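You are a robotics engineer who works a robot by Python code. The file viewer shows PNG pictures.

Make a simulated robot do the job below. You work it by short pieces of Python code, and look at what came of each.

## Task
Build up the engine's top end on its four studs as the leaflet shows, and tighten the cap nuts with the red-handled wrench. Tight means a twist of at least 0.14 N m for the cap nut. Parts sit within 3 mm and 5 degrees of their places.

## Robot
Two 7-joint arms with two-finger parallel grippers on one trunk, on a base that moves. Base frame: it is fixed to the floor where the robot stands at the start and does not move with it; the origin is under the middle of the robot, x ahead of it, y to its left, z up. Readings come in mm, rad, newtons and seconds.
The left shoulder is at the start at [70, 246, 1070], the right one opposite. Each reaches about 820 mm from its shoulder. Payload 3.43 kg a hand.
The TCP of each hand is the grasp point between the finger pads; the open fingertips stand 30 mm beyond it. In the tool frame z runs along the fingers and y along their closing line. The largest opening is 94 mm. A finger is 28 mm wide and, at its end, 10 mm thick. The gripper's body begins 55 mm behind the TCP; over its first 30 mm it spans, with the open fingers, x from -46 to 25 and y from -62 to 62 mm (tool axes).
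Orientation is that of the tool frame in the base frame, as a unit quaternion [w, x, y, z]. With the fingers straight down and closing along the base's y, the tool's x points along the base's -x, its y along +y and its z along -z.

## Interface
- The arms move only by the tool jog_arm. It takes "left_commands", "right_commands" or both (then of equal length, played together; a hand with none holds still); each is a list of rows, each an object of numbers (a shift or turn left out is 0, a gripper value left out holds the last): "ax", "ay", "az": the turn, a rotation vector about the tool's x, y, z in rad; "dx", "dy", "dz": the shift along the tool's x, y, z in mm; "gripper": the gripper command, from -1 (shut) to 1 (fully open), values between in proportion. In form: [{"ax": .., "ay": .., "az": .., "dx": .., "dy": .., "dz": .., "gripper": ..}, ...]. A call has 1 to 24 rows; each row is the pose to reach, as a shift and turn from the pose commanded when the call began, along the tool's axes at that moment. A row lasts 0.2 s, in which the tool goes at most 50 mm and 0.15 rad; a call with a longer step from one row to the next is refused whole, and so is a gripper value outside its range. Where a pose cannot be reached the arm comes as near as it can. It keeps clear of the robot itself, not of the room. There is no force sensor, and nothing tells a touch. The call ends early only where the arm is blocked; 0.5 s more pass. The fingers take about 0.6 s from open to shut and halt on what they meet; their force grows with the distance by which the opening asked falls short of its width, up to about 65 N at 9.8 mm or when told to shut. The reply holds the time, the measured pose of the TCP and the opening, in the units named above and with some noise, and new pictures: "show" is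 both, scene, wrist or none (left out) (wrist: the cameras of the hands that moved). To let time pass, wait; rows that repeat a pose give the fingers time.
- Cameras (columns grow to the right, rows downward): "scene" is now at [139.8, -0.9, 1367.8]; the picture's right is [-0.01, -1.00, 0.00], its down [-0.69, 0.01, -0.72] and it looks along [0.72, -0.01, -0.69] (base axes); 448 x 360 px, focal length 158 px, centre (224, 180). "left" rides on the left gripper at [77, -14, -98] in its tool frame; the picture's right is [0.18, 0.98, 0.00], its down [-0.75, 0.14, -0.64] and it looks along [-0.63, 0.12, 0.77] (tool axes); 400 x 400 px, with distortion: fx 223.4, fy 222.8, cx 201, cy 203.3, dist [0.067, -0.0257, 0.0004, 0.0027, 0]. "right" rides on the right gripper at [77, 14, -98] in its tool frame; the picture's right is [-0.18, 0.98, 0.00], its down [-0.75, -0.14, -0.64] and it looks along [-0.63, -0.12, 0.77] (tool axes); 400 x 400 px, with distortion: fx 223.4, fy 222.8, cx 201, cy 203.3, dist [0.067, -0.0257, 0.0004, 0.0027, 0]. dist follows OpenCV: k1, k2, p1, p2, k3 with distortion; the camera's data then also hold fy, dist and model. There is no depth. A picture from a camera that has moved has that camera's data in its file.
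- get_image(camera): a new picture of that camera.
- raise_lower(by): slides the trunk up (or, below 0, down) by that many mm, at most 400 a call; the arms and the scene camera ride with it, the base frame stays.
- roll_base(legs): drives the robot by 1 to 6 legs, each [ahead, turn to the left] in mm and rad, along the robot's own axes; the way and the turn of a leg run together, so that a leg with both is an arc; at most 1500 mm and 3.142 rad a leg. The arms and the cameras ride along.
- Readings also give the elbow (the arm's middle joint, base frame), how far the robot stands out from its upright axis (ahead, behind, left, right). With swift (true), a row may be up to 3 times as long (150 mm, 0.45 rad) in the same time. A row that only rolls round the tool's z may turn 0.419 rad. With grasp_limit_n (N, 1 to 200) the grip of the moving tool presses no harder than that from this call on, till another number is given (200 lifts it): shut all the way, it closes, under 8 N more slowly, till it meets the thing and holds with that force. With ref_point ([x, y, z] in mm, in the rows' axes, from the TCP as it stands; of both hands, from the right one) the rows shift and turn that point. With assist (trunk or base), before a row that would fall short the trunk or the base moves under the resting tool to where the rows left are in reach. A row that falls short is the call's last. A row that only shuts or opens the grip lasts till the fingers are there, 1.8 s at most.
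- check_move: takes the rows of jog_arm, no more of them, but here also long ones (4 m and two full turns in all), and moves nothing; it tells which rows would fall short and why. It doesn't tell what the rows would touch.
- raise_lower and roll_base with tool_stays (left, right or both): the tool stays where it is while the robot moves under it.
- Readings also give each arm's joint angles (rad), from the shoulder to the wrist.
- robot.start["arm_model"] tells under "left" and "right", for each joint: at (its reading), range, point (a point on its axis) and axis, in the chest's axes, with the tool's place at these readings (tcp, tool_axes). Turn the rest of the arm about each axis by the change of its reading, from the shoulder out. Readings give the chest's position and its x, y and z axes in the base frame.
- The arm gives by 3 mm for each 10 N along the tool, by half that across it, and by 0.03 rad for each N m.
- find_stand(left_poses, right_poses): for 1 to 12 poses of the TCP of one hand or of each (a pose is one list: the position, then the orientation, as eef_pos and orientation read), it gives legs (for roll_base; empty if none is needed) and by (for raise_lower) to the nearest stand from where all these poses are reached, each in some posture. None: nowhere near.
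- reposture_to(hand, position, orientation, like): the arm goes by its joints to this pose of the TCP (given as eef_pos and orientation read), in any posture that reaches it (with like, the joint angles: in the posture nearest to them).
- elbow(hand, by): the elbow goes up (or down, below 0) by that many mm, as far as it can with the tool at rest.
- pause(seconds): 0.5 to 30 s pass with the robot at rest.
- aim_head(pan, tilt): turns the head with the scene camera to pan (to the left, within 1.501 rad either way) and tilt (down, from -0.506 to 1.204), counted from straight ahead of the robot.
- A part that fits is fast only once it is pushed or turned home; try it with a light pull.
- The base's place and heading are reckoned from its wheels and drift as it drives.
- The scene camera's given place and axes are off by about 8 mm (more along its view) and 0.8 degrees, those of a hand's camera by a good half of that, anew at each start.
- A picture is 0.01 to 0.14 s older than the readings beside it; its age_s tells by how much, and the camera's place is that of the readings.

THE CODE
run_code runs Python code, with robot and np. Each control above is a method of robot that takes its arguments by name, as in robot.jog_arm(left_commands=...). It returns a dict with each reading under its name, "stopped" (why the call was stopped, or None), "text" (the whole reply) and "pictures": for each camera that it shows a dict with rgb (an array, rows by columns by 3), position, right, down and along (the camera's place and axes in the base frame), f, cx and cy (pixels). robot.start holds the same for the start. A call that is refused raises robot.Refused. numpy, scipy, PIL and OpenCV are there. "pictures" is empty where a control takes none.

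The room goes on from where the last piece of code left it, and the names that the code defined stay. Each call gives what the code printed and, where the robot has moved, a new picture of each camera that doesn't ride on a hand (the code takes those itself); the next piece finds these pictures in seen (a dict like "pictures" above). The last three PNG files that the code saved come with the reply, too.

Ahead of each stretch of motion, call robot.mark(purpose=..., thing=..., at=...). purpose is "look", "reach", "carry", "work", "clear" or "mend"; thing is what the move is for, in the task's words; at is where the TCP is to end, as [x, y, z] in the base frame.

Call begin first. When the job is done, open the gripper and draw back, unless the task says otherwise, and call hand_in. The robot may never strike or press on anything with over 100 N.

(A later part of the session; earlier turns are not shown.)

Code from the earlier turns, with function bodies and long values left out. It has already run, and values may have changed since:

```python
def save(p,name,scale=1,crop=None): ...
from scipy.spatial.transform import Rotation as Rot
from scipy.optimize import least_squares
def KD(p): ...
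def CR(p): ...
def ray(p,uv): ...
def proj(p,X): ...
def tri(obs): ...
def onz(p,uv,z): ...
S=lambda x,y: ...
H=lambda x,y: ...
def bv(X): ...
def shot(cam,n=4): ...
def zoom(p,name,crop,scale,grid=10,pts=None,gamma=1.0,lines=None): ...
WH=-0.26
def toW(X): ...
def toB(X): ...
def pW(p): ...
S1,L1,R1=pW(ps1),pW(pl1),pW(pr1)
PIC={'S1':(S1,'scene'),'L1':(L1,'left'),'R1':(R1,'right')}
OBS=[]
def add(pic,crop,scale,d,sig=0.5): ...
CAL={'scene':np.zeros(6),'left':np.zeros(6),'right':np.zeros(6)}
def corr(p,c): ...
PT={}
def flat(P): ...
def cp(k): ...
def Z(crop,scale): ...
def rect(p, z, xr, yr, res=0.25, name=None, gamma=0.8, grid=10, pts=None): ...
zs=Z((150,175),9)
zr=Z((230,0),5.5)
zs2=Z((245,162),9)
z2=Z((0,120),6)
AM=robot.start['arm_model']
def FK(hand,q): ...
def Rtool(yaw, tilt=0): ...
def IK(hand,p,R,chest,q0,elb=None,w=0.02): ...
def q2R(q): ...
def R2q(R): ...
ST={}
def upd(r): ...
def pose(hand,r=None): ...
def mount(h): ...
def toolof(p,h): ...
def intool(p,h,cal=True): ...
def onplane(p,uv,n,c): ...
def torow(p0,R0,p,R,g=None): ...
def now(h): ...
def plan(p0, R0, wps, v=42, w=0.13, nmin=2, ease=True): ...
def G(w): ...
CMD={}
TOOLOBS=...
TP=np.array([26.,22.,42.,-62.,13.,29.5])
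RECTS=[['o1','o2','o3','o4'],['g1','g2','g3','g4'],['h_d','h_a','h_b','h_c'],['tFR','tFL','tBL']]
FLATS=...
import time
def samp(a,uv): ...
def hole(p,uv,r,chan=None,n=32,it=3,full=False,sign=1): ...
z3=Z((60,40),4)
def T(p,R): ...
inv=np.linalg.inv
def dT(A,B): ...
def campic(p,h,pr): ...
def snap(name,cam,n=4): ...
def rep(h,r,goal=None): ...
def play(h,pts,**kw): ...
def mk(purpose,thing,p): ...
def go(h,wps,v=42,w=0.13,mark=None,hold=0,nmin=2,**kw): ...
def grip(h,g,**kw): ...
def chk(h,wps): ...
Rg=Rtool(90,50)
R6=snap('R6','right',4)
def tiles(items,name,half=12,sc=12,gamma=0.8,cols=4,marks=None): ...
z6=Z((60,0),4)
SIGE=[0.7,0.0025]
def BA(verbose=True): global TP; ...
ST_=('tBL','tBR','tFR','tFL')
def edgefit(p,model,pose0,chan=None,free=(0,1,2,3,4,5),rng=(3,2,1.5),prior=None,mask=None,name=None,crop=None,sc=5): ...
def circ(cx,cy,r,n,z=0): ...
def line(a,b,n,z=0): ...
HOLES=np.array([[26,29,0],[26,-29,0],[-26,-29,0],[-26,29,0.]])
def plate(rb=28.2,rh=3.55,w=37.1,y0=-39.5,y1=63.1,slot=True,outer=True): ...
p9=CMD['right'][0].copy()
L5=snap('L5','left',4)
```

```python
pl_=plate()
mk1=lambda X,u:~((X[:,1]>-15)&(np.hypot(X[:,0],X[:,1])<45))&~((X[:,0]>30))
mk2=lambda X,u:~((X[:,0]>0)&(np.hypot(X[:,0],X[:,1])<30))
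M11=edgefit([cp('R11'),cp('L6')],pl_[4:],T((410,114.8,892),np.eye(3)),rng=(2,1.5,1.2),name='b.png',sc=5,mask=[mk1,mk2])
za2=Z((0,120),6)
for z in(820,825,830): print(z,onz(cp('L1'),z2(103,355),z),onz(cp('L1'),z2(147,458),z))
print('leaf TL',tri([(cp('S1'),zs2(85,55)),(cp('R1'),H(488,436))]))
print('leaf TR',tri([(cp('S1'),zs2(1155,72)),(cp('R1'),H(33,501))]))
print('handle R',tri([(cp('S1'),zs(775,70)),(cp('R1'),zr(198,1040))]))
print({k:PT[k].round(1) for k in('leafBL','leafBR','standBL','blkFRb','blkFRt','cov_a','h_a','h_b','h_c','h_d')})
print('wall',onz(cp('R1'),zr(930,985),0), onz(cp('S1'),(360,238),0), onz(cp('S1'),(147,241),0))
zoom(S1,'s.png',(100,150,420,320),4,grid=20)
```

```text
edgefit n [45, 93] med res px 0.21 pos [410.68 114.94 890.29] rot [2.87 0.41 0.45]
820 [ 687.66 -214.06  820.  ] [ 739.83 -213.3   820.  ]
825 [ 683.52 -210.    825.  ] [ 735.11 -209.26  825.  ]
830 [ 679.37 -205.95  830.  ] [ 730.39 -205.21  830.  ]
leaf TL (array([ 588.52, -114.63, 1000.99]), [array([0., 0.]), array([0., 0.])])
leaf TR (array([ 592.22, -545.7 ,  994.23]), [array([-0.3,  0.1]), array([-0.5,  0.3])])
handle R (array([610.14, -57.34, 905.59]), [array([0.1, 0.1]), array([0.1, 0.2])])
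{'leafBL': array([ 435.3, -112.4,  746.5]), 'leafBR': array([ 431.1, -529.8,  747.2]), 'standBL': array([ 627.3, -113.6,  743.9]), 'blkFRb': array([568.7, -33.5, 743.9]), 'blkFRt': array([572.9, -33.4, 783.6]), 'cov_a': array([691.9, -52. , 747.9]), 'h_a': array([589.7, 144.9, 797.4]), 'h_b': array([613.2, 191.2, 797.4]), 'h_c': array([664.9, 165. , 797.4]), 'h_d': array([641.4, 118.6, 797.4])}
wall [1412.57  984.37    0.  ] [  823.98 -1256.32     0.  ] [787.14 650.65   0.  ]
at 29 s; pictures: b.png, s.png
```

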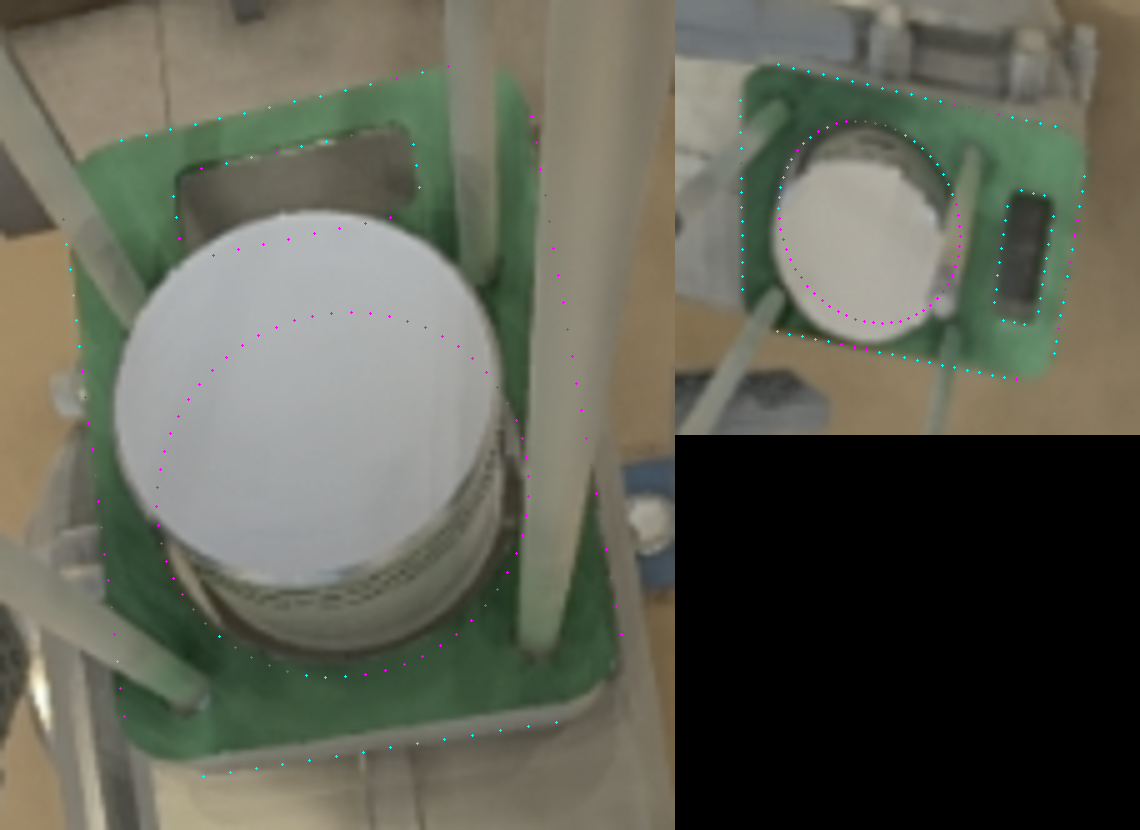

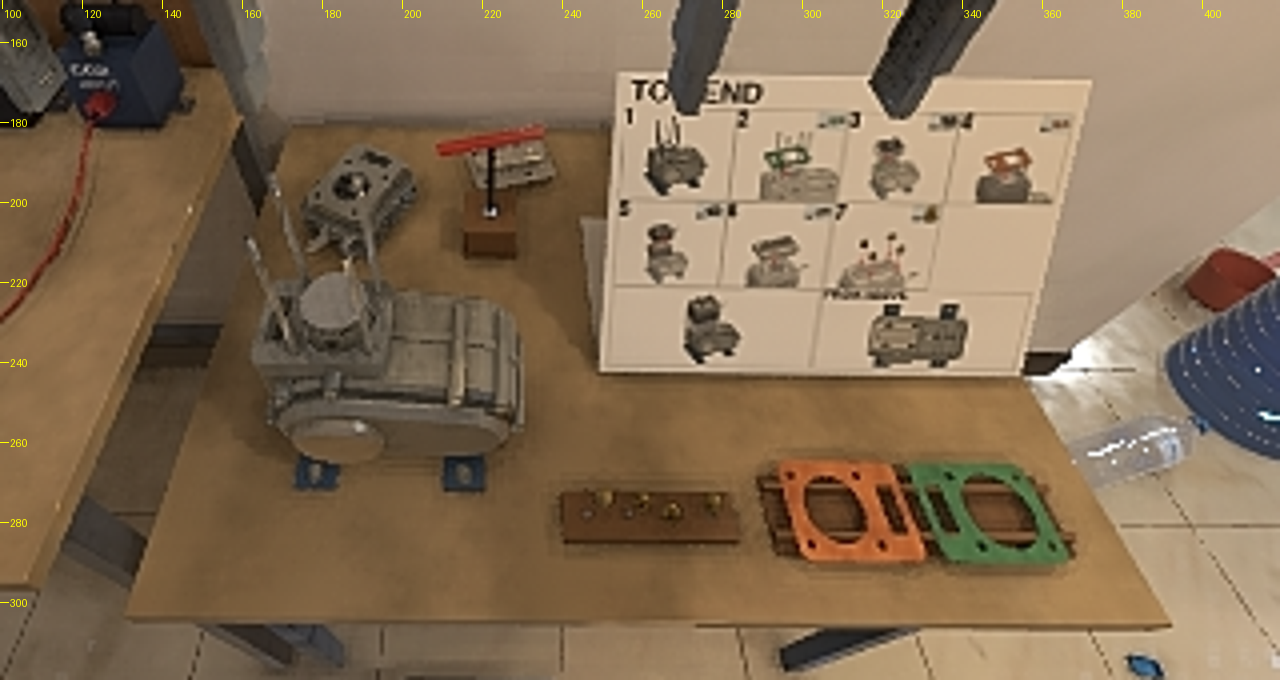

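```python
zz=Z((100,150),4); s3=lambda x,y:(x/3-.5,y/3-.5)
print('left leg foot',onz(cp('S1'),zz(340,663),0),onz(cp('S1'),zz(318,668),0),'gray',onz(cp('S1'),zz(290,663),0),'right leg',onz(cp('S1'),zz(785,668),0))
print('skirting bottom',onz(cp('S1'),zz(180,372),0),onz(cp('S1'),zz(1045,374),0),'top',onz(cp('S1'),zz(180,325),80),onz(cp('S1'),zz(1045,352),80))
for z in(200,260,320):
    print(z,'base',[onz(cp('S1'),s3(*u),z).round() for u in[(603,962),(718,962),(512,1078),(803,1078)]])
    print('   R3',[onz(cp('R3'),z3(*u),z).round() for u in[(165,514),(0,400),(160,342),(130,62),(15,360)]])
    print('   R6',[onz(cp('R6'),z6(*u),z).round() for u in[(178,745),(40,640),(190,585),(178,335),(55,607),(135,270)]])
print('neighbour top',tri([(cp('S1'),zz(243,118)),(cp('L1'),H(435,484))]))
zoom(R6,'a.png',(0,0,160,220),4,gamma=0.45,grid=20)
```

```text
left leg foot [289.84 235.11   0.  ] [283.67 269.62   0.  ] gray [289.9  316.36   0.  ] right leg [ 283.08 -492.14    0.  ]
skirting bottom [773.62 667.58   0.  ] [  777.61 -1233.92     0.  ] top [840.94 665.19  80.  ] [  788.98 -1191.65    80.  ]
200 base [array([249., 109., 200.]), array([ 249., -101.,  200.]), array([109., 241., 200.]), array([ 108., -229.,  200.])]
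   R3 [array([ -93., -248.,  200.]), array([-237., -116.,  200.]), array([-79., -91., 200.]), array([-76., 174., 200.]), array([-219.,  -81.,  200.])]
   R6 [array([-102., -242.,  200.]), array([-233., -118.,  200.]), array([-82., -90., 200.]), array([-77., 170., 200.]), array([-216.,  -88.,  200.]), array([-117.,  251.,  200.])]
260 base [array([244., 103., 260.]), array([244., -96., 260.]), array([111., 228., 260.]), array([ 110., -217.,  260.])]
   R3 [array([ -58., -268.,  260.]), array([-191., -147.,  260.]), array([ -45., -125.,  260.]), array([-42., 119., 260.]), array([-174., -115.,  260.])]
   R6 [array([ -67., -263.,  260.]), array([-187., -149.,  260.]), array([ -48., -124.,  260.]), array([-43., 115., 260.]), array([-172., -121.,  260.]), array([-80., 190., 260.])]
320 base [array([239.,  97., 320.]), array([239., -91., 320.]), array([114., 215., 320.]), array([ 113., -205.,  320.])]
   R3 [array([ -23., -289.,  320.]), array([-144., -179.,  320.]), array([ -12., -158.,  320.]), array([ -9.,  64., 320.]), array([-128., -150.,  320.])]
   R6 [array([ -32., -284.,  320.]), array([-141., -180.,  320.]), array([ -14., -157.,  320.]), array([-10.,  60., 320.]), array([-127., -155.,  320.]), array([-44., 128., 320.])]
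neighbour top (array([613.73, 241.14, 963.55]), [array([-2.4, -8.9]), array([ -2.4, -17.7])])
at 29 s; pictures: a.png
```

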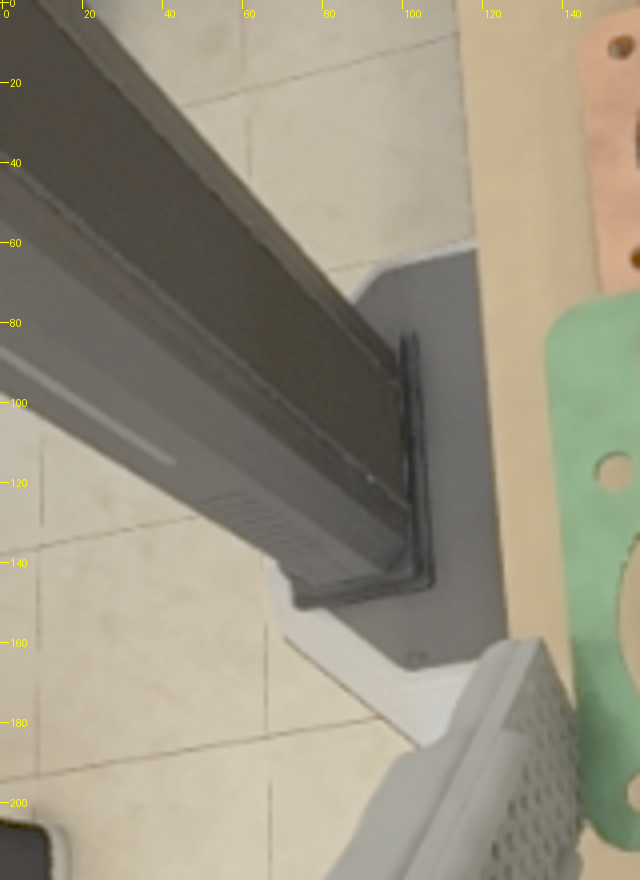

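```python
def jac(h,q):
    t,R,P=FK(h,q); J=np.zeros((6,7))
    for i in range(7):
        dq=np.array(q,float); dq[i]+=1e-5; t2,R2_,_=FK(h,dq); J[:3,i]=(t2-t)/1e-5; J[3:,i]=Rot.from_matrix(R2_@R.T).as_rotvec()/1e-5*300
    return J
def segd(a,b,c,d):
    s=np.linspace(0,1,30)[:,None]; A=a+(b-a)*s; B=np.array(c)+(np.array(d)-np.array(c))*s
    return np.linalg.norm(A[:,None]-B[None],axis=2).min()
OBST={'leaftop':((589,-114,1000),(590,-535,1000)),'leafside':((589,-114,1000),(435,-112,746)),'wrench':((610,-57,906),(590,45,906)),'studs':((410,115,900),(410,115,1036))}
def follow(h,q,wps,stand,cz,p0=None,show=True):
    Rs=Rot.from_euler('z',stand[2]).as_matrix(); o=np.array([stand[0],stand[1],cz]); lo,hi=np.array(AM[h]['range']).T
    q=np.array(q,float)
    for w_ in wps:
        t,R,_=FK(h,q); pts=plan(Rs@t+o,Rs@R,[w_[:2]],v=20,w=0.07,ease=False); worst=0
        for p,Rt,_ in pts:
            pl=Rs.T@(p-o); Rl=Rs.T@Rt
            for it in range(4):
                t,R,P=FK(h,q); e=np.r_[pl-t,300*Rot.from_matrix(Rl@R.T).as_rotvec()]; J=jac(h,q)
                wq=1+0.05/np.maximum(np.minimum(q-lo,hi-q),0.01)**2; Wi=np.diag(1/wq)
                q=np.clip(q+Wi@J.T@np.linalg.solve(J@Wi@J.T+25*np.eye(6),e),lo,hi)
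            worst=max(worst,np.linalg.norm(e))
        t,R,P=FK(h,q); P=P@Rs.T+o
        if show: print(np.round(w_[0]),'err',round(worst,1),'q',q,'elb',P[3].round(),{k:int(min(segd(P[3],P[5],*v),segd(P[1],P[3],*v))) for k,v in OBST.items()})
    return q
qn=ST['right_joint angles']
q1=follow('right',qn,[((410,10,960),Rg),((410,-150,1090),Rtool(90,15)),((400,-330,1090),Rtool(80,0))],(0,0,0),1068)
for stand,cz in(((70,0,0.52),1200),):
  print(stand,cz)
  q2=follow('right',q1,[((690,-243,1100),Rtool(90)),((714,-250,840),Rtool(90)),((714,-250,1120),Rtool(90)),((560,-70,1150),Rtool(0)),((410,120,1140),Rtool(-90)),((410,120,990),Rtool(-90)),((410,120,1080),Rtool(-90)),
     ((314,-300,900),Rtool(-90)),((314,-300,778),Rtool(-90)),((360,-100,1050),Rtool(0)),((410,115,1065),Rtool(90)),((410,115,1000),Rtool(90)),((410,115,1090),Rtool(90)),((627,155,950),Rtool(-27)),((627,155,815),Rtool(-27)),((600,155,1120),Rtool(0)),((410,115,1120),Rtool(90)),((720,-20,900),Rtool(100)),((720,-20,776),Rtool(100)),((700,-20,1100),Rtool(100)),((320,-105,900),Rtool(90)),((320,-105,785),Rtool(90))],stand,cz)
```

```text
[410  10 960] err 0.0 q [ 2.16  0.74  1.    2.12  2.36  0.56 -0.95] elb [ 270. -424. 1183.] {'leaftop': 197, 'leafside': 196, 'wrench': 277, 'studs': 254}
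[ 410 -150 1090] err 0.0 q [ 2.75  0.79  0.83  1.95  2.03  1.6  -1.22] elb [ 172. -436. 1264.] {'leaftop': 327, 'leafside': 337, 'wrench': 441, 'studs': 393}
[ 400 -330 1090] err 0.0 q [ 2.93  1.13  0.65  1.95  1.36  2.2  -1.55] elb [ 122. -501. 1200.] {'leaftop': 338, 'leafside': 400, 'wrench': 508, 'studs': 497}
(70, 0, 0.52) 1200
[ 690 -243 1100] err 0.0 q [ 2.94  1.62  0.48  1.73  0.69  2.36 -1.79] elb [ 419. -418. 1195.] {'leaftop': 240, 'leafside': 318, 'wrench': 427, 'studs': 371}
[ 714 -250  840] err 83.8 q [ 2.97  1.7  -0.23  1.52  1.07  1.44 -1.3 ] elb [ 413. -417. 1151.] {'leaftop': 59, 'leafside': 210, 'wrench': 275, 'studs': 371}
[ 714 -250 1120] err 0.0 q [ 2.97  0.64 -0.37  1.6   2.2   1.38 -1.75] elb [ 401. -303. 1418.] {'leaftop': 333, 'leafside': 360, 'wrench': 459, 'studs': 371}
[ 560  -70 1150] err 75.0 q [ 2.97 -0.07 -0.21  2.12  2.86  1.21 -0.07] elb [ 314. -127. 1480.] {'leaftop': 291, 'leafside': 291, 'wrench': 381, 'studs': 349}
[ 410  120 1140] err 48.6 q [2.97 0.17 0.68 2.11 2.53 1.2  2.58] elb [ 332. -170. 1480.] {'leaftop': 391, 'leafside': 396, 'wrench': 466, 'studs': 294}
[410 120 990] err 0.0 q [ 2.76 -0.17  0.54  2.2   2.86  0.62  2.6 ] elb [ 334.  -60. 1453.] {'leaftop': 345, 'leafside': 345, 'wrench': 336, 'studs': 144}
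[ 410  120 1080] err 7.0 q [ 2.97 -0.05  0.58  2.17  2.83  0.94  2.46] elb [ 302. -115. 1480.] {'leaftop': 391, 'leafside': 396, 'wrench': 409, 'studs': 230}
[ 314 -300  900] err 278.8 q [0.16 2.57 1.43 2.51 0.45 0.21 2.99] elb [ 309. -357. 1423.] {'leaftop': 255, 'leafside': 369, 'wrench': 457, 'studs': 371}
[ 314 -300  778] err 10.5 q [0.77 2.03 0.89 2.46 0.08 0.66 2.99] elb [ 310. -457. 1265.] {'leaftop': 275, 'leafside': 287, 'wrench': 387, 'studs': 371}
[ 360 -100 1050] err 299.4 q [2.86 2.02 0.47 2.51 0.43 2.78 0.47] elb [ 380. -413. 1083.] {'leaftop': 212, 'leafside': 235, 'wrench': 341, 'studs': 322}
[ 410  115 1065] err 0.7 q [ 2.88  0.06  0.62  2.2   2.62  0.9  -0.49] elb [ 339. -130. 1474.] {'leaftop': 386, 'leafside': 386, 'wrench': 398, 'studs': 219}
[ 410  115 1000] err 0.0 q [ 2.74 -0.07  0.57  2.22  2.68  0.66 -0.42] elb [ 352.  -82. 1456.] {'leaftop': 347, 'leafside': 347, 'wrench': 343, 'studs': 154}
[ 410  115 1090] err 0.0 q [ 2.92  0.1   0.63  2.18  2.6   1.   -0.52] elb [ 334. -145. 1478.] {'leaftop': 391, 'leafside': 396, 'wrench': 420, 'studs': 244}
[627 155 950] err 0.0 q [ 2.25 -0.12  0.17  1.46  2.82  0.91  1.01] elb [ 443.  -23. 1357.] {'leaftop': 296, 'leafside': 296, 'wrench': 261, 'studs': 232}
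[627 155 815] err 0.0 q [ 1.89 -0.15  0.13  1.27  2.82  0.72  1.09] elb [ 474.    1. 1261.] {'leaftop': 234, 'leafside': 234, 'wrench': 152, 'studs': 172}
[ 600  155 1120] err 0.0 q [ 2.63 -0.14  0.2   1.52  2.81  1.29  0.39] elb [ 373.  -58. 1436.] {'leaftop': 391, 'leafside': 396, 'wrench': 418, 'studs': 331}
[ 410  115 1120] err 0.0 q [ 2.95  0.16  0.66  2.15  2.54  1.12 -0.54] elb [ 335. -165. 1479.] {'leaftop': 391, 'leafside': 396, 'wrench': 447, 'studs': 274}
[720 -20 900] err 0.0 q [ 2.15  0.26 -0.01  1.46  2.73  0.8  -1.49] elb [ 507. -119. 1330.] {'leaftop': 178, 'leafside': 178, 'wrench': 217, 'studs': 321}
[720 -20 776] err 0.0 q [ 1.79  0.27  0.07  1.22  2.74  0.67 -1.45] elb [ 533. -106. 1231.] {'leaftop': 108, 'leafside': 108, 'wrench': 127, 'studs': 286}
[ 700  -20 1100] err 0.0 q [ 2.63  0.17 -0.08  1.58  2.68  1.22 -1.66] elb [ 422. -142. 1434.] {'leaftop': 324, 'leafside': 324, 'wrench': 395, 'studs': 371}
[ 320 -105  900] err 260.7 q [ 2.85 -0.13  0.31  2.51  2.83 -0.09 -0.37] elb [ 325.  -85. 1466.] {'leaftop': 262, 'leafside': 262, 'wrench': 306, 'studs': 161}
[ 320 -105  785] err 71.0 q [ 1.92 -0.4   0.01  2.51  2.86 -0.74 -0.15] elb [ 423.   49. 1264.] {'leaftop': 233, 'leafside': 195, 'wrench': 276, 'studs': 168}
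at 29 s; pictures: none, as the robot has not moved
```

```python
def eqv(wps,f,th,dz,fy=0):
    Rz=Rot.from_euler('z',-th).as_matrix()
    return [(Rz@(np.array(w[0],float)-[f,fy,dz]),Rz@w[1]) for w in wps]
pre=[((410,10,960),Rg),((410,-150,1080),Rtool(90,15))]
barrel=[((690,-243,1100),Rtool(90)),((714,-250,1000),Rtool(90)),((714,-250,840),Rtool(90)),((714,-250,1120),Rtool(90)),((560,-70,1150),Rtool(0)),((410,120,1140),Rtool(-90)),((410,120,990),Rtool(-90)),((410,120,1080),Rtool(-90))]
orange=[((340,-200,1000),Rtool(-90)),((314,-300,900),Rtool(-90)),((314,-300,778),Rtool(-90)),((314,-300,900),Rtool(-90)),((360,-100,1050),Rtool(0)),((410,115,1065),Rtool(90)),((410,115,1000),Rtool(90))]
for st in[(90,0,130),(90,0,185),(70,0.35,185),(40,0.35,130)]:
    print('=====',st); chk('right',pre+eqv(barrel+orange,*st))
```

```text
===== (90, 0, 130)
right hand would fall short: row 8, 9, 10, 11, 12, 13, 14, 15 (row 8: the arm would meet the other arm; short by 55.0 mm and 0.367 rad; another posture of the arm reaches the last pose; with assist the robot looks for a place from which the rows are in reach)
===== (90, 0, 185)
right hand would fall short: row 11, 12, 13, 14, 15 (row 11: joint 4 at its end (1 is at the shoulder); short by 107.0 mm and 0.0 rad; another posture of the arm reaches the last pose; with assist the robot looks for a place from which the rows are in reach)
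===== (70, 0.35, 185)
right hand would fall short: row 8, 9, 10, 11, 12, 13, 14, 15, 16 (row 8: joint 7 at its end (1 is at the shoulder); short by 25.0 mm and 0.506 rad; another posture of the arm reaches the last pose; with assist the robot looks for a place from which the rows are in reach)
===== (40, 0.35, 130)
right hand would fall short: row 8, 9, 10, 11, 12, 13, 14, 15, 16 (row 8: joint 7 at its end (1 is at the shoulder); short by 39.0 mm and 0.75 rad; another posture of the arm reaches the last pose; with assist the robot looks for a place from which the rows are in reach)
at 29 s; pictures: scene
```

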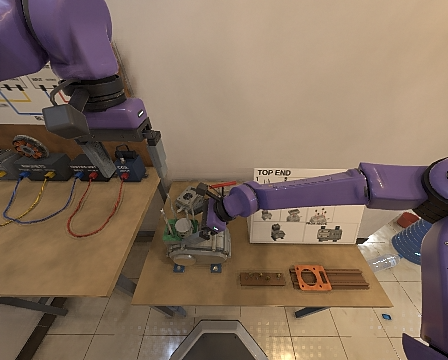

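```python
def resamp(pts,n):
    if len(pts)>=n: return pts
    return pts+[pts[-1]]*(n-len(pts))
def go2(wl,wr,v=42,w=0.13,mark=None,**kw):
    n=max(len(plan(*CMD['left'],wl,v,w)),len(plan(*CMD['right'],wr,v,w))); assert n<=24,n
    pl_=plan(*CMD['left'],wl,v,w,nmin=n); pr_=plan(*CMD['right'],wr,v,w,nmin=n)
    if mark: mk(*mark)
    r=upd(robot.jog_arm(left_commands=[torow(*CMD['left'],*x) for x in pl_],right_commands=[torow(*CMD['right'],*x) for x in pr_],**kw))
    CMD['left']=(pl_[-1][0],pl_[-1][1]); CMD['right']=(pr_[-1][0],pr_[-1][1])
    rep('left',r); rep('right',r)
    if r['stopped'] or 'short' in r['text']: print(r['text']); raise RuntimeError('stopped')
    return r
wl=[((500,290,1080),Rtool(-27))]
wr=[((410,10,955),Rg,1),((430,-220,975),Rtool(90,0),1)]
chk('left',wl); chk('right',wr)
go2(wl,wr,w=0.14,mark=('clear','green gasket',(430,-220,975)))
L7=snap('L7','left',4); R12=snap('R12','right',4)
save(L7,'l.png',2); save(R12,'r.png',2)
```

```text
every row is in reach
every row is in reach
left cmd [ 500.  290. 1080.] width 94.2 q [2.499, 0.853, 0.915, 1.602, 1.443, 2.053, -0.585] elbow [ 212.  452. 1224.] chest z 1067.3 stopped None
   eef-cmd [ 0.19  2.21  0.5  -0.1   0.13 -0.3 ] cam-cmd [-0.11  0.03  1.53 -0.04  0.03 -0.12]
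right cmd [ 430. -220.  975.] width 93.8 q [2.761, 0.691, 0.499, 2.058, 1.888, 1.408, -1.234] elbow [ 182. -419. 1274.] chest z 1067.3 stopped None
   eef-cmd [ 0.07 -1.38  2.3  -0.11  0.23 -0.06] cam-cmd [0.85 0.05 0.91 0.01 0.09 0.07]
at 33 s; pictures: scene, l.png, r.png
```

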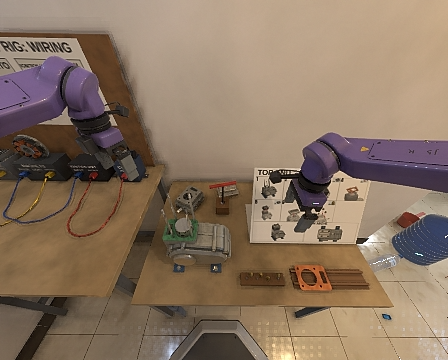

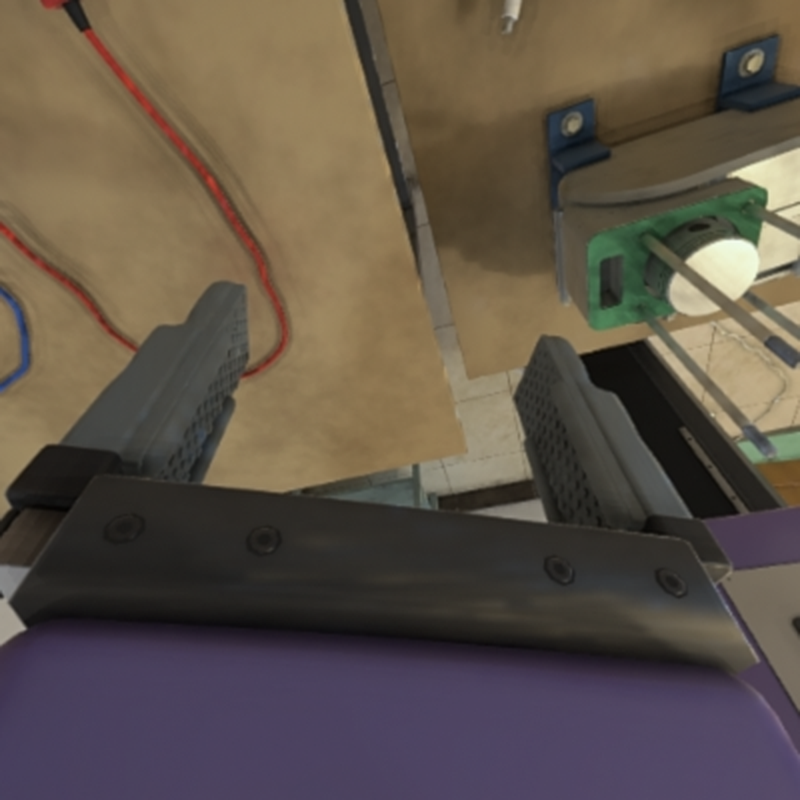

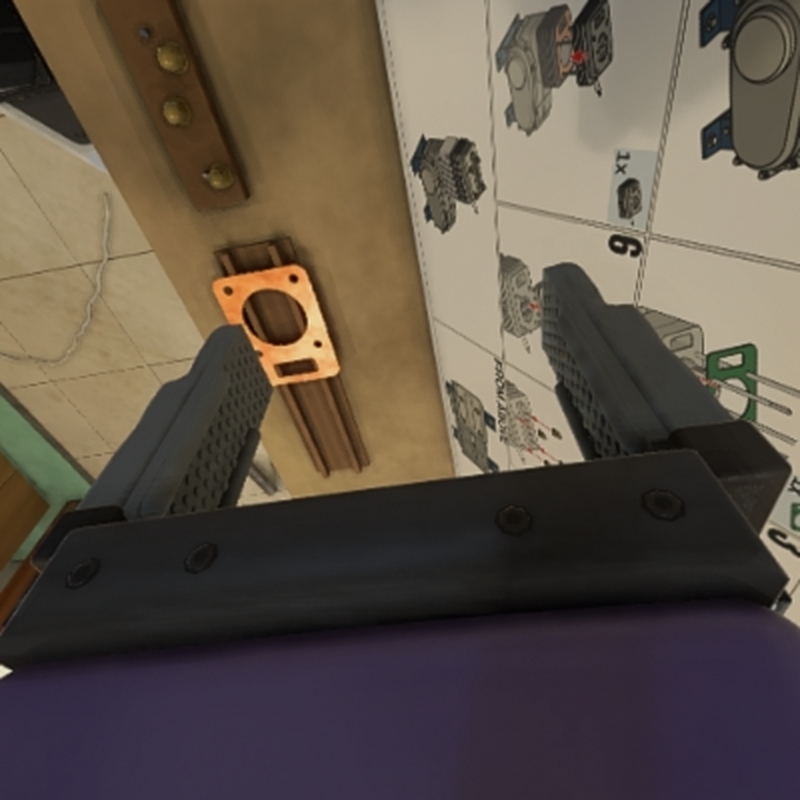

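```python
def shiftcmd(M):
    for h in CMD:
        Tn=M@T(*CMD[h]); CMD[h]=(Tn[:3,3].copy(),Tn[:3,:3].copy())
def baseT(r):
    x,y,th=r['robot x, y, heading']; return T(toW((x,y,0)),Rot.from_euler('z',th-WH).as_matrix())
mk('reach','barrel',(714,-250,840))
z0=ST['chest position'][2]; B0=baseT(ST)
r=upd(robot.raise_lower(by=170)); print(r['stopped'],r['chest position'][2]-z0,r['trunk travel left (down, up)'])
shiftcmd(T((0,0,170),np.eye(3))); rep('left',r); rep('right',r)
r=upd(robot.roll_base(legs=[[100,0]])); print(r['stopped'],r['robot x, y, heading'],r['stands out'])
B1=baseT(r); print(dT(B1,B0)); shiftcmd(B1@inv(B0)); rep('left',r); rep('right',r)
L8=snap('L8','left',4); R13=snap('R13','right',4); S2=snap('S2','scene',4)
save(L8,'l.png',2); save(R13,'r.png',2); save(S2,'s.png',3)
```

```text
None 170.29999999999995 [-818.0, 22.0]
left cmd [ 500.  290. 1250.] width 94.2 q [2.491, 0.859, 0.925, 1.604, 1.435, 2.054, -0.585] elbow [ 210.  452. 1393.] chest z 1237.6 stopped None
   eef-cmd [-0.84  1.42  0.7  -0.1   0.13 -0.41] cam-cmd [ 1.43 -0.48 -0.28 -0.    0.09 -0.32]
right cmd [ 430. -220. 1145.] width 93.8 q [2.758, 0.691, 0.499, 2.059, 1.887, 1.407, -1.232] elbow [ 185. -417. 1444.] chest z 1237.6 stopped None
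   eef-cmd [-0.29 -0.03 -0.9  -0.2   0.3  -0.06] cam-cmd [ 0.49 -1.53 -0.37 -0.16  0.04 -0.07]
None [491.8, 268.5, -0.259] [602.0, 272.0, 529.0, 498.0]
[102.19   3.28   0.     0.     0.     0.06]
left cmd [ 601.9   293.78 1250.  ] width 94.2 q [2.494, 0.859, 0.925, 1.606, 1.433, 2.058, -0.578] elbow [ 309.  453. 1394.] chest z 1237.0 stopped None
   eef-cmd [ 0.53 -3.14 -0.   -0.01 -0.11  0.15] cam-cmd [ 0.55 -3.01  1.51 -0.03 -0.06  0.18]
right cmd [ 532.41 -216.29 1145.  ] width 93.8 q [2.759, 0.691, 0.499, 2.058, 1.887, 1.408, -1.232] elbow [ 284. -419. 1444.] chest z 1237.0 stopped None
   eef-cmd [ 0.65 -3.66  1.3  -0.2   0.3  -0.11] cam-cmd [ 2.12 -4.45  0.97 -0.17  0.17 -0.07]
at 38 s; pictures: scene, l.png, r.png, s.png
```

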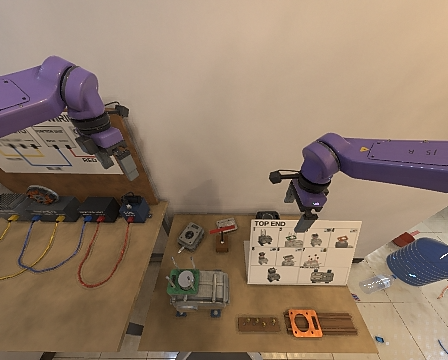

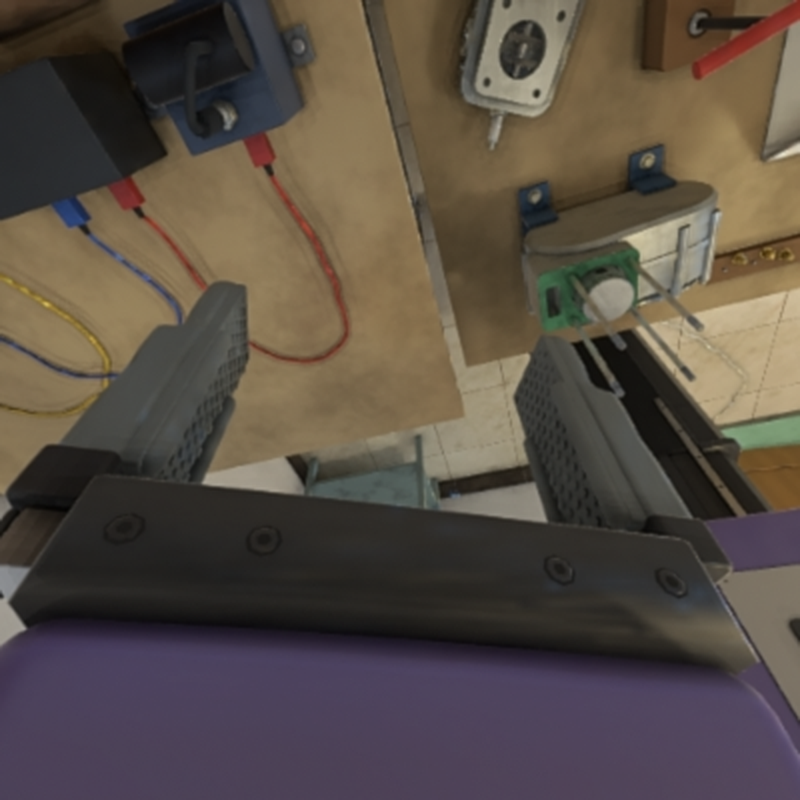

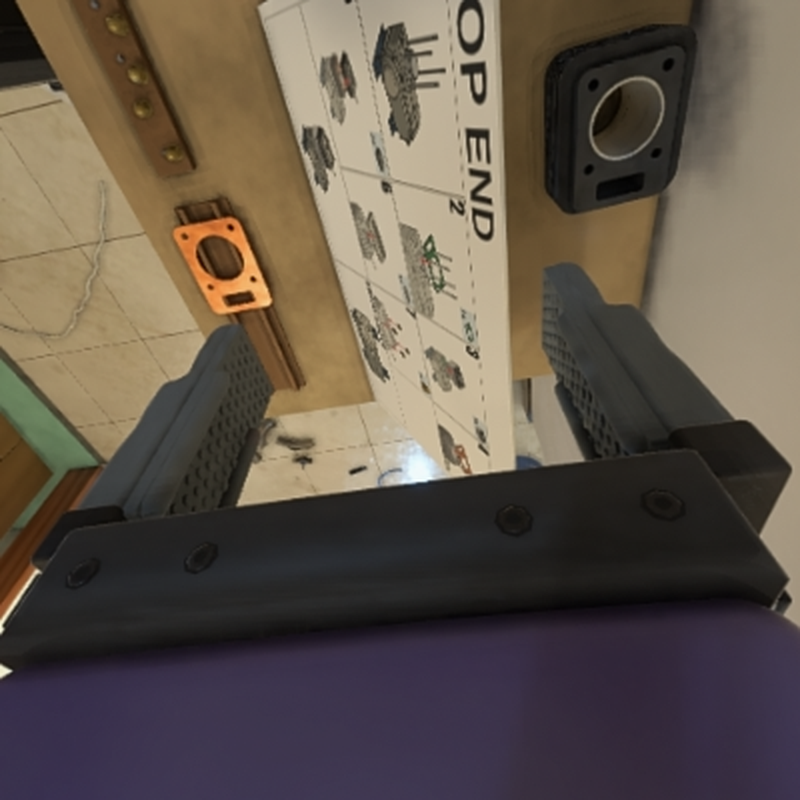

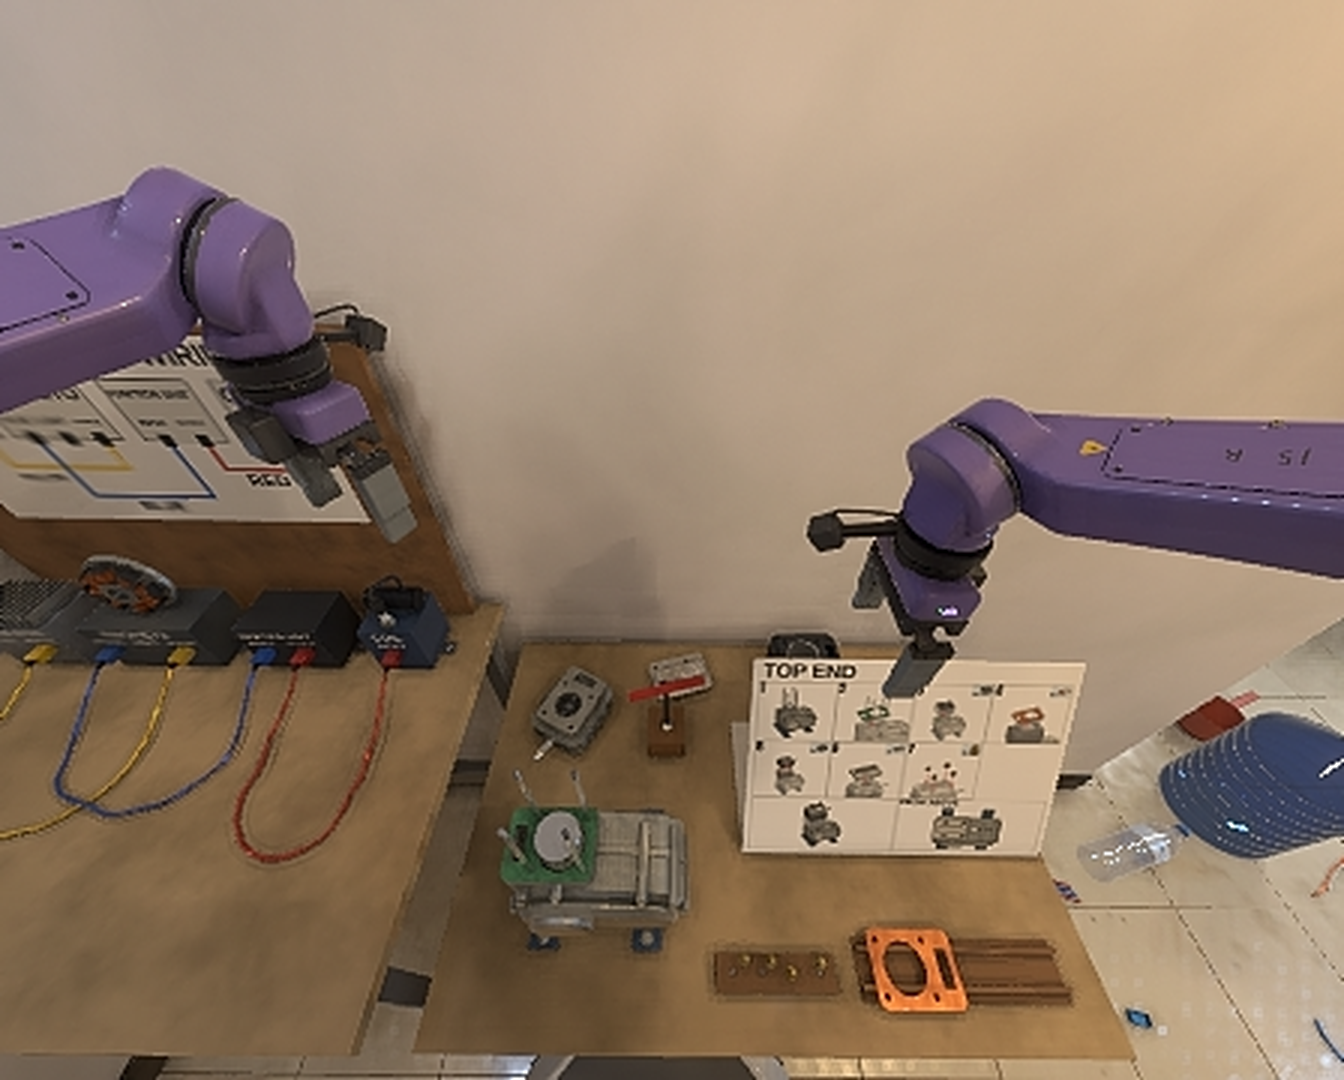

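```python
def repic(names,M):
    for k in names:
        p,h=PIC[k]
        if h=='scene': continue
        Tn=M@T(*p['tool']); PIC[k]=(campic(p,h,(Tn[:3,3],Tn[:3,:3])),h)
M=T((0.8,-3.5,0),np.eye(3)); shiftcmd(M); repic(['L8','R13'],M)
R180=Rot.from_euler('z',180,degrees=True).as_matrix()
og=plate(rb=25.2)
for nm in('R6','R12','R13'):
    print(nm,end=' '); edgefit(cp(nm),og,T((314.3,-297.4,752.4),R180),free=(0,1,5),rng=(4,3,2),name='c.png')
zoom(R13,'a.png',(260,0,370,120),9,gamma=0.55,pts=proj(cp('R13'),[(687.7,-214,820),(739.8,-213.3,820)]))
zoom(L8,'b.png',(220,0,400,210),5,pts=proj(cp('L8'),[PT[k] for k in('h_a','h_b','h_c','h_d')+ST_]))
```

```text
R6 edgefit n [155] med res px 0.18 pos [ 313.32 -297.57  752.4 ] rot [  0.   0. 180.]
R12 edgefit n [210] med res px 0.1 pos [ 314.55 -297.98  752.4 ] rot [  0.     0.   179.78]
R13 edgefit n [214] med res px 0.1 pos [ 316.55 -297.36  752.4 ] rot [  0.     0.   179.93]
at 38 s; pictures: c.png, a.png, b.png
```

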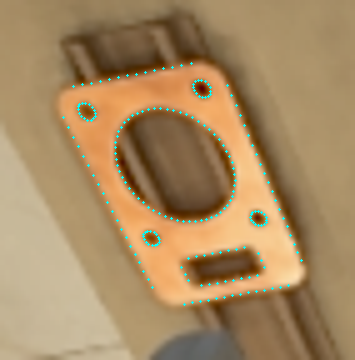

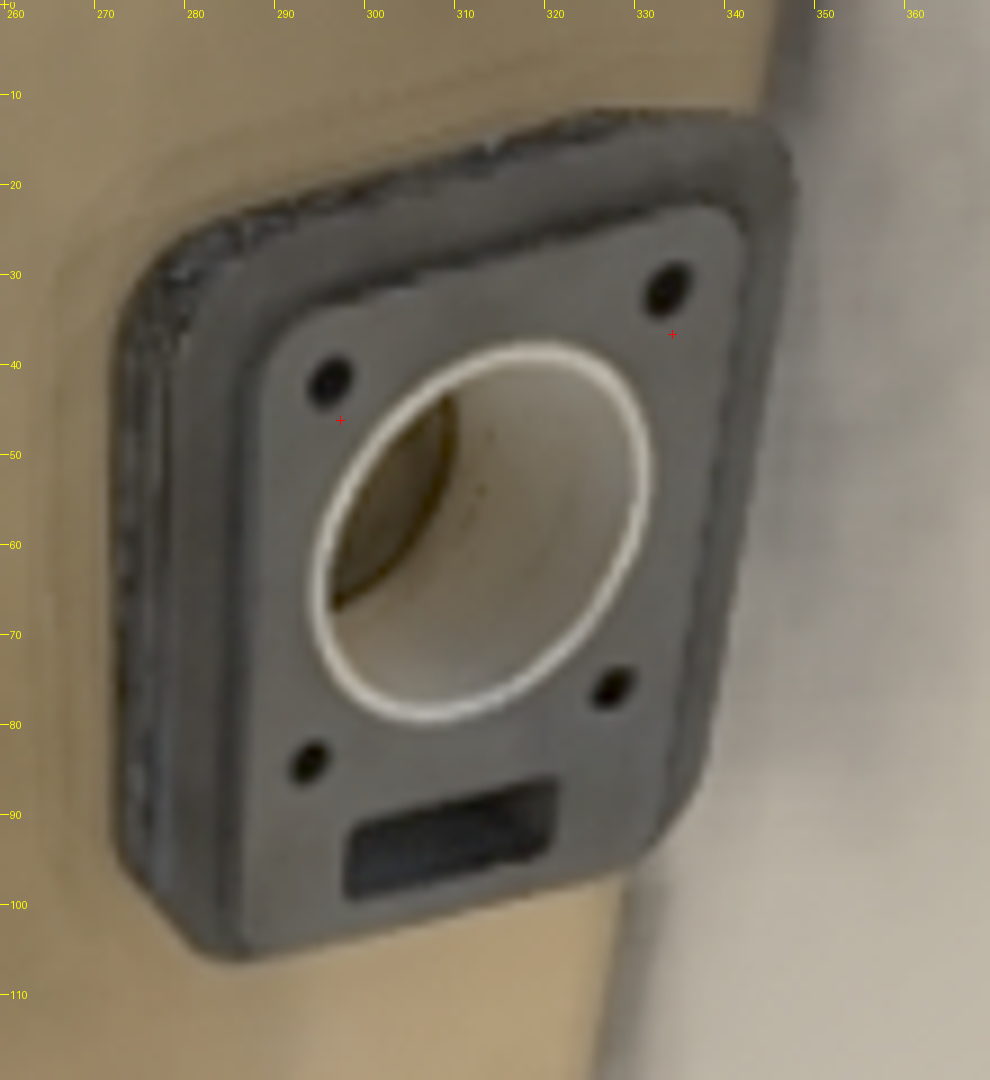

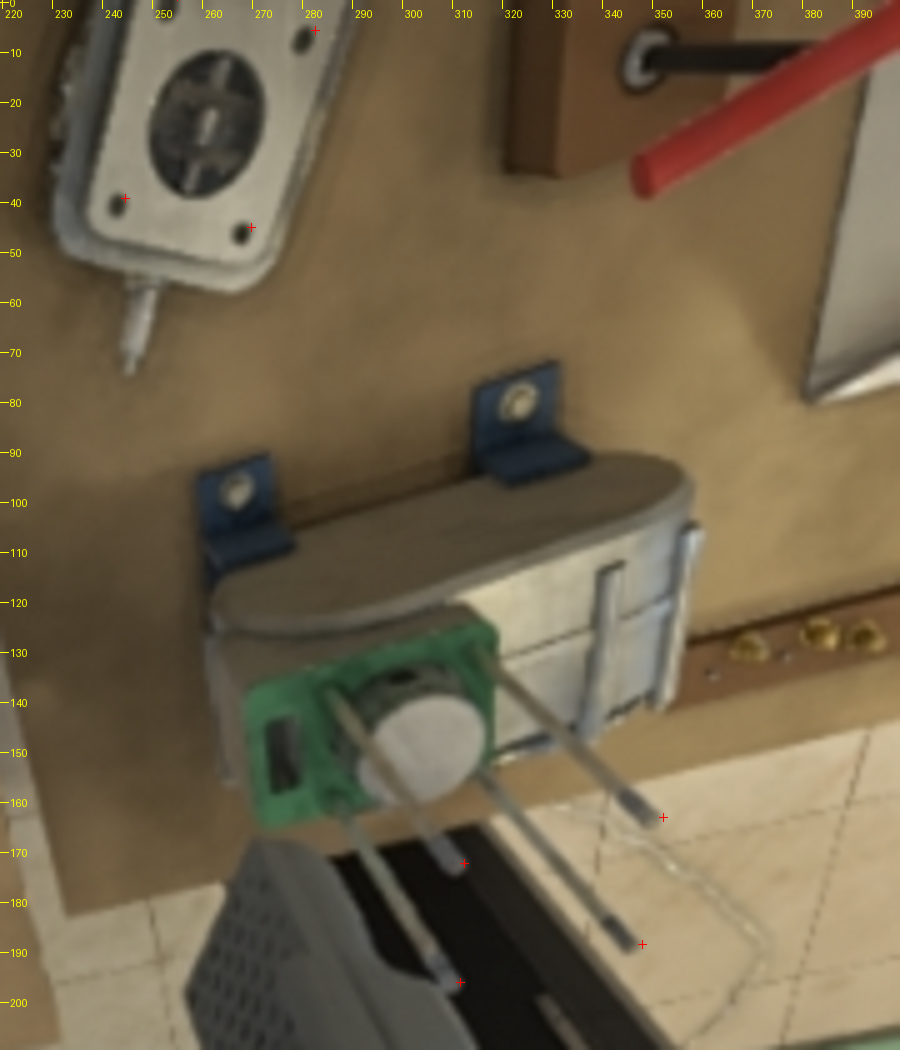

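```python
add('L8',(220,0),5,{'h_b':(118,205),'h_a':(241,233),'h_d':(303,40),'footBL':(238,489),'footBR':(519,400),'plug':(130,372)},0.4)
add('L8',(220,0),5,{'tBL':(454,865),'tBR':(651,820),'tFR':(630,943),'tFL':(452,985)},0.7)
add('L7',(0,0),2,{'footBL':(571,123),'footBR':(751,62),'tFL':(766,448),'plug':(507,30)},0.7)
add('R13',(260,0),9,{'b1':(330,382),'b2':(310,763),'b3':(612,688),'b4':(667,290)},0.3)
add('L1',(0,120),6,{'b1':(103,355),'b4':(147,458)},0.5)
for nm in('R12','R13'):
    Mo=edgefit(cp(nm),og,T((314.3,-297.4,752.4),R180),free=(0,1,2,5),rng=(4,3,2))
    for k,hh in zip(('o3','o4','o1','o2'),HOLES):
        OBS.append((nm,k,proj(cp(nm),Mo[:3,:3]@hh+Mo[:3,3])[0],0.3))
RECTS.append(['b1','b2','b3','b4']); FLATS.append(['b1','b2','b3','b4']); FLATS[2]=['footR','footL','footBL','footBR']
PT['b1']=np.array([687.,-214,820]);PT['b4']=np.array([739.,-214,820])
STAND={'L8':1,'R13':1,'S2':1}
def planar(s,c=(400,0,0)):
    R=Rot.from_euler('z',s[2]).as_matrix(); c=np.array(c,float); return T(c-R@c+[s[0],s[1],s[3]],R)
def movepic(p,M):
    q=dict(p); q['position']=M[:3,:3]@p['position']+M[:3,3]
    for k in('right','down','along'): q[k]=M[:3,:3]@p[k]
    if 'tool' in p: Tn=M@T(*p['tool']); q['tool']=(Tn[:3,3],Tn[:3,:3])
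    return q
def fproj(q,X):
    Xc=(np.asarray(X,float)-q['position'])@CR(q); x=Xc[:,0]/Xc[:,2]; y=Xc[:,1]/Xc[:,2]
    if 'dist' in q:
        k1,k2,p1,p2,k3=q['dist']; r2=x*x+y*y; c=1+k1*r2+k2*r2*r2
        x,y=x*c+2*p1*x*y+p2*(r2+2*x*x), y*c+p1*(r2+2*y*y)+2*p2*x*y
    return np.c_[q['f']*x+q['cx'],q.get('fy',q['f'])*y+q['cy']]
def BA(verbose=True,cur=1):
    global TP
    from collections import Counter
    cnt=Counter(o[1] for o in OBS); names=[k for k in cnt if cnt[k]>1 or any(k in g for g in FLATS)]
    def init(k):
        if k in PT: return PT[k]
        ob=[(cp(o[0]),o[2]) for o in OBS if o[1]==k]
        if len(ob)>1: return tri(ob)[0]
        g=[g for g in FLATS if k in g][0]; return onz(*ob[0],np.mean([PT[j][2] for j in g if j in PT]))
    X0=[init(k) for k in names]
    idx={k:i for i,k in enumerate(names)}; cams=['scene','left','right']; pics=[k for k in PIC if any(o[0]==k and o[1] in idx for o in OBS)]
    byp={k:[o for o in OBS if o[0]==k and o[1] in idx] for k in pics}; ns=max(STAND.values()); n0=24+4*ns
    pre={k:([idx[o[1]] for o in byp[k]],np.array([o[2] for o in byp[k]]),np.array([o[3] for o in byp[k]])[:,None]) for k in pics}
    tl={h:intool(R1,h,False) for h in('left','right')}
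    def unpack(x): return {c:x[6*i:6*i+6] for i,c in enumerate(cams)}, x[18:24], x[24:n0].reshape(-1,4), x[n0:n0+6*len(pics)].reshape(-1,6), x[n0+6*len(pics):].reshape(-1,3)
    cache={}
    def cam(k,c,so):
        key=(k,c.tobytes(),so.tobytes() if so is not None else 0)
        if key not in cache:
            p=PIC[k][0] if so is None else movepic(PIC[k][0],planar(so)); cache[key]=corr(p,c)
        return cache[key]
    def f(x,show=False):
        C,tp,SO,E,X=unpack(x); res=[]
        for c in cams:
            s=1 if c=='scene' else .55
            res+=list(C[c][:3]/(np.array([5,5,10])*s))+list(C[c][3:]/(0.009*s))
        res+=[(tp[0]-26)/1.5,(tp[4]-13)/1.,(tp[5]-29.5)/0.7]; res+=list((SO/np.array([5,5,0.01,0.7])).ravel())
        for h in('left','right'):
            q=corr(tl[h],C[h])
            XX=[(tp[0],o[1]*tp[1+o[2]],tp[3]) if o[0]=='s' else (o[2]*tp[4],o[1]*47.1,tp[5]) for o in TOOLOBS[h]]
            e=fproj(q,XX)-np.array([o[3] for o in TOOLOBS[h]])
            res+=list((e/np.array([0.4 if o[0]=='s' else 1.2 for o in TOOLOBS[h]])[:,None]).ravel())
        for i,k in enumerate(pics):
            res+=list(E[i][:3]/SIGE[0])+list(E[i][3:]/SIGE[1])
            q=cam(k,C[PIC[k][1]]+E[i],SO[STAND[k]-1] if STAND.get(k) else None)
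            e=fproj(q,X[pre[k][0]])-pre[k][1]
            if show: print(k,'rms',np.sqrt((e**2).mean()).round(2),'E',E[i][:3],np.degrees(E[i][3:]),[(o[1],ee.round(1)) for o,ee in zip(byp[k],e) if np.abs(ee).max()>2*o[3]])
            res+=list((e/pre[k][2]).ravel())
        for grp in FLATS:
            z=np.array([X[idx[k]][2] for k in grp if k in idx]); res+=list((z-z.mean())/0.3) if len(z) else []
        for g in RECTS:
            for i,j,dd in[(0,1,58),(1,2,52),(2,3,58),(3,0,52),(0,2,np.hypot(58,52)),(1,3,np.hypot(58,52))]:
                if g[i] in idx and g[j] in idx: res.append((np.linalg.norm(X[idx[g[i]]]-X[idx[g[j]]])-dd)/0.1)
        return np.array(res)
    x0=np.concatenate([CAL[c] for c in cams]+[TP,np.zeros(4*ns),np.zeros(6*len(pics))]+X0)
    s=least_squares(f,x0,loss='soft_l1',f_scale=2,x_scale='jac',max_nfev=15)
    C,tp,SO,E,X=unpack(s.x); f(s.x,verbose); TP=tp.copy()
    for c in cams: CAL[c]=C[c].copy()
    for k,i in idx.items(): PT[k]=X[i].copy()
    for k,j in STAND.items():
        if j: PIC[k]=(movepic(PIC[k][0],planar(SO[j-1])),PIC[k][1])
    if cur: shiftcmd(planar(SO[cur-1]))
    if verbose:
        for c in cams: print(c,C[c][:3],np.degrees(C[c][3:]))
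        print('stand offsets',SO*[1,1,57.3,1])
    return s
CUR=1
def snap(name,cam,n=4):
    p=pW(shot(cam,n))
    if cam!='scene': p=campic(p,cam,CMD[cam])
    PIC[name]=(p,cam); STAND[name]=CUR; return p
t0=time.time();BA();print(time.time()-t0)
for k in('tFR','tFL','tBL','tBR','b1','b2','b3','b4','o1','o3','footR','footBL','benchBL','h_a','h_c'): print(k,PT[k])
rect(cp('R13'),PT['b1'][2],(640,800),(-330,-170),0.2,'a.png',gamma=0.55)
```

```text
edgefit n [210] med res px 0.11 pos [ 314.47 -298.07  752.2 ] rot [  0.     0.   179.76]
edgefit n [214] med res px 0.11 pos [ 316.24 -297.56  751.75] rot [  0.     0.   179.93]
S1 rms 0.23 E [ 0.08 -0.03  0.07] [ 0.    0.01 -0.06] []
L1 rms 0.25 E [-0.27 -0.36 -0.05] [0.02 0.04 0.03] []
R1 rms 0.16 E [ 0.09 -0.06 -0.5 ] [0.11 0.   0.02] []
R2 rms 0.15 E [-0.04 -0.39 -0.27] [ 0.11 -0.04  0.04] []
R3 rms 0.04 E [ 0.33 -0.21 -0.36] [ 0.05  0.06 -0.07] []
R4 rms 0.04 E [0.1  0.12 0.52] [-0.04  0.02  0.02] []
R6 rms 0.05 E [ 0.6  -0.16 -0.02] [0.02 0.1  0.08] []
R7 rms 0.09 E [ 0.55 -0.11  1.11] [-0.08  0.03  0.06] []
L7 rms 0.44 E [ 0.55  0.65 -0.69] [-0.03  0.16  0.1 ] []
R12 rms 0.01 E [-0.01 -0.17 -0.06] [ 0.05 -0.01  0.01] []
L8 rms 0.19 E [ 0.08  0.04 -0.12] [-0.03  0.06  0.  ] []
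R13 rms 0.07 E [ 0.    0.28 -0.42] [-0.02 -0.08 -0.01] []
scene [ 4.33 -1.32 18.38] [ 0.08  0.16 -0.97]
left [ 1.76 -1.44 -3.42] [-0.07  0.56  0.34]
right [3.01 2.47 0.83] [ 0.24 -0.13  0.54]
stand offsets [[ 0.98 -0.24 -0.22  0.65]]
5.956239938735962
tFR [ 384.03   86.96 1032.9 ]
tFL [ 384.21  144.97 1032.88]
tBL [ 436.2   144.82 1032.94]
tBR [ 436.04   86.82 1032.96]
b1 [ 685.16 -209.68  821.36]
b2 [ 686.29 -267.67  821.37]
b3 [ 738.27 -266.66  821.38]
b4 [ 737.15 -208.67  821.38]
o1 [ 340.59 -268.62  752.28]
o3 [ 288.35 -326.4   752.33]
footR [341.68  16.17 746.94]
footBL [477.16 145.49 746.96]
benchBL [780.15 273.04 742.02]
h_a [589.73 145.6  796.48]
h_c [665.   165.64 796.46]
at 38 s; pictures: a.png
```

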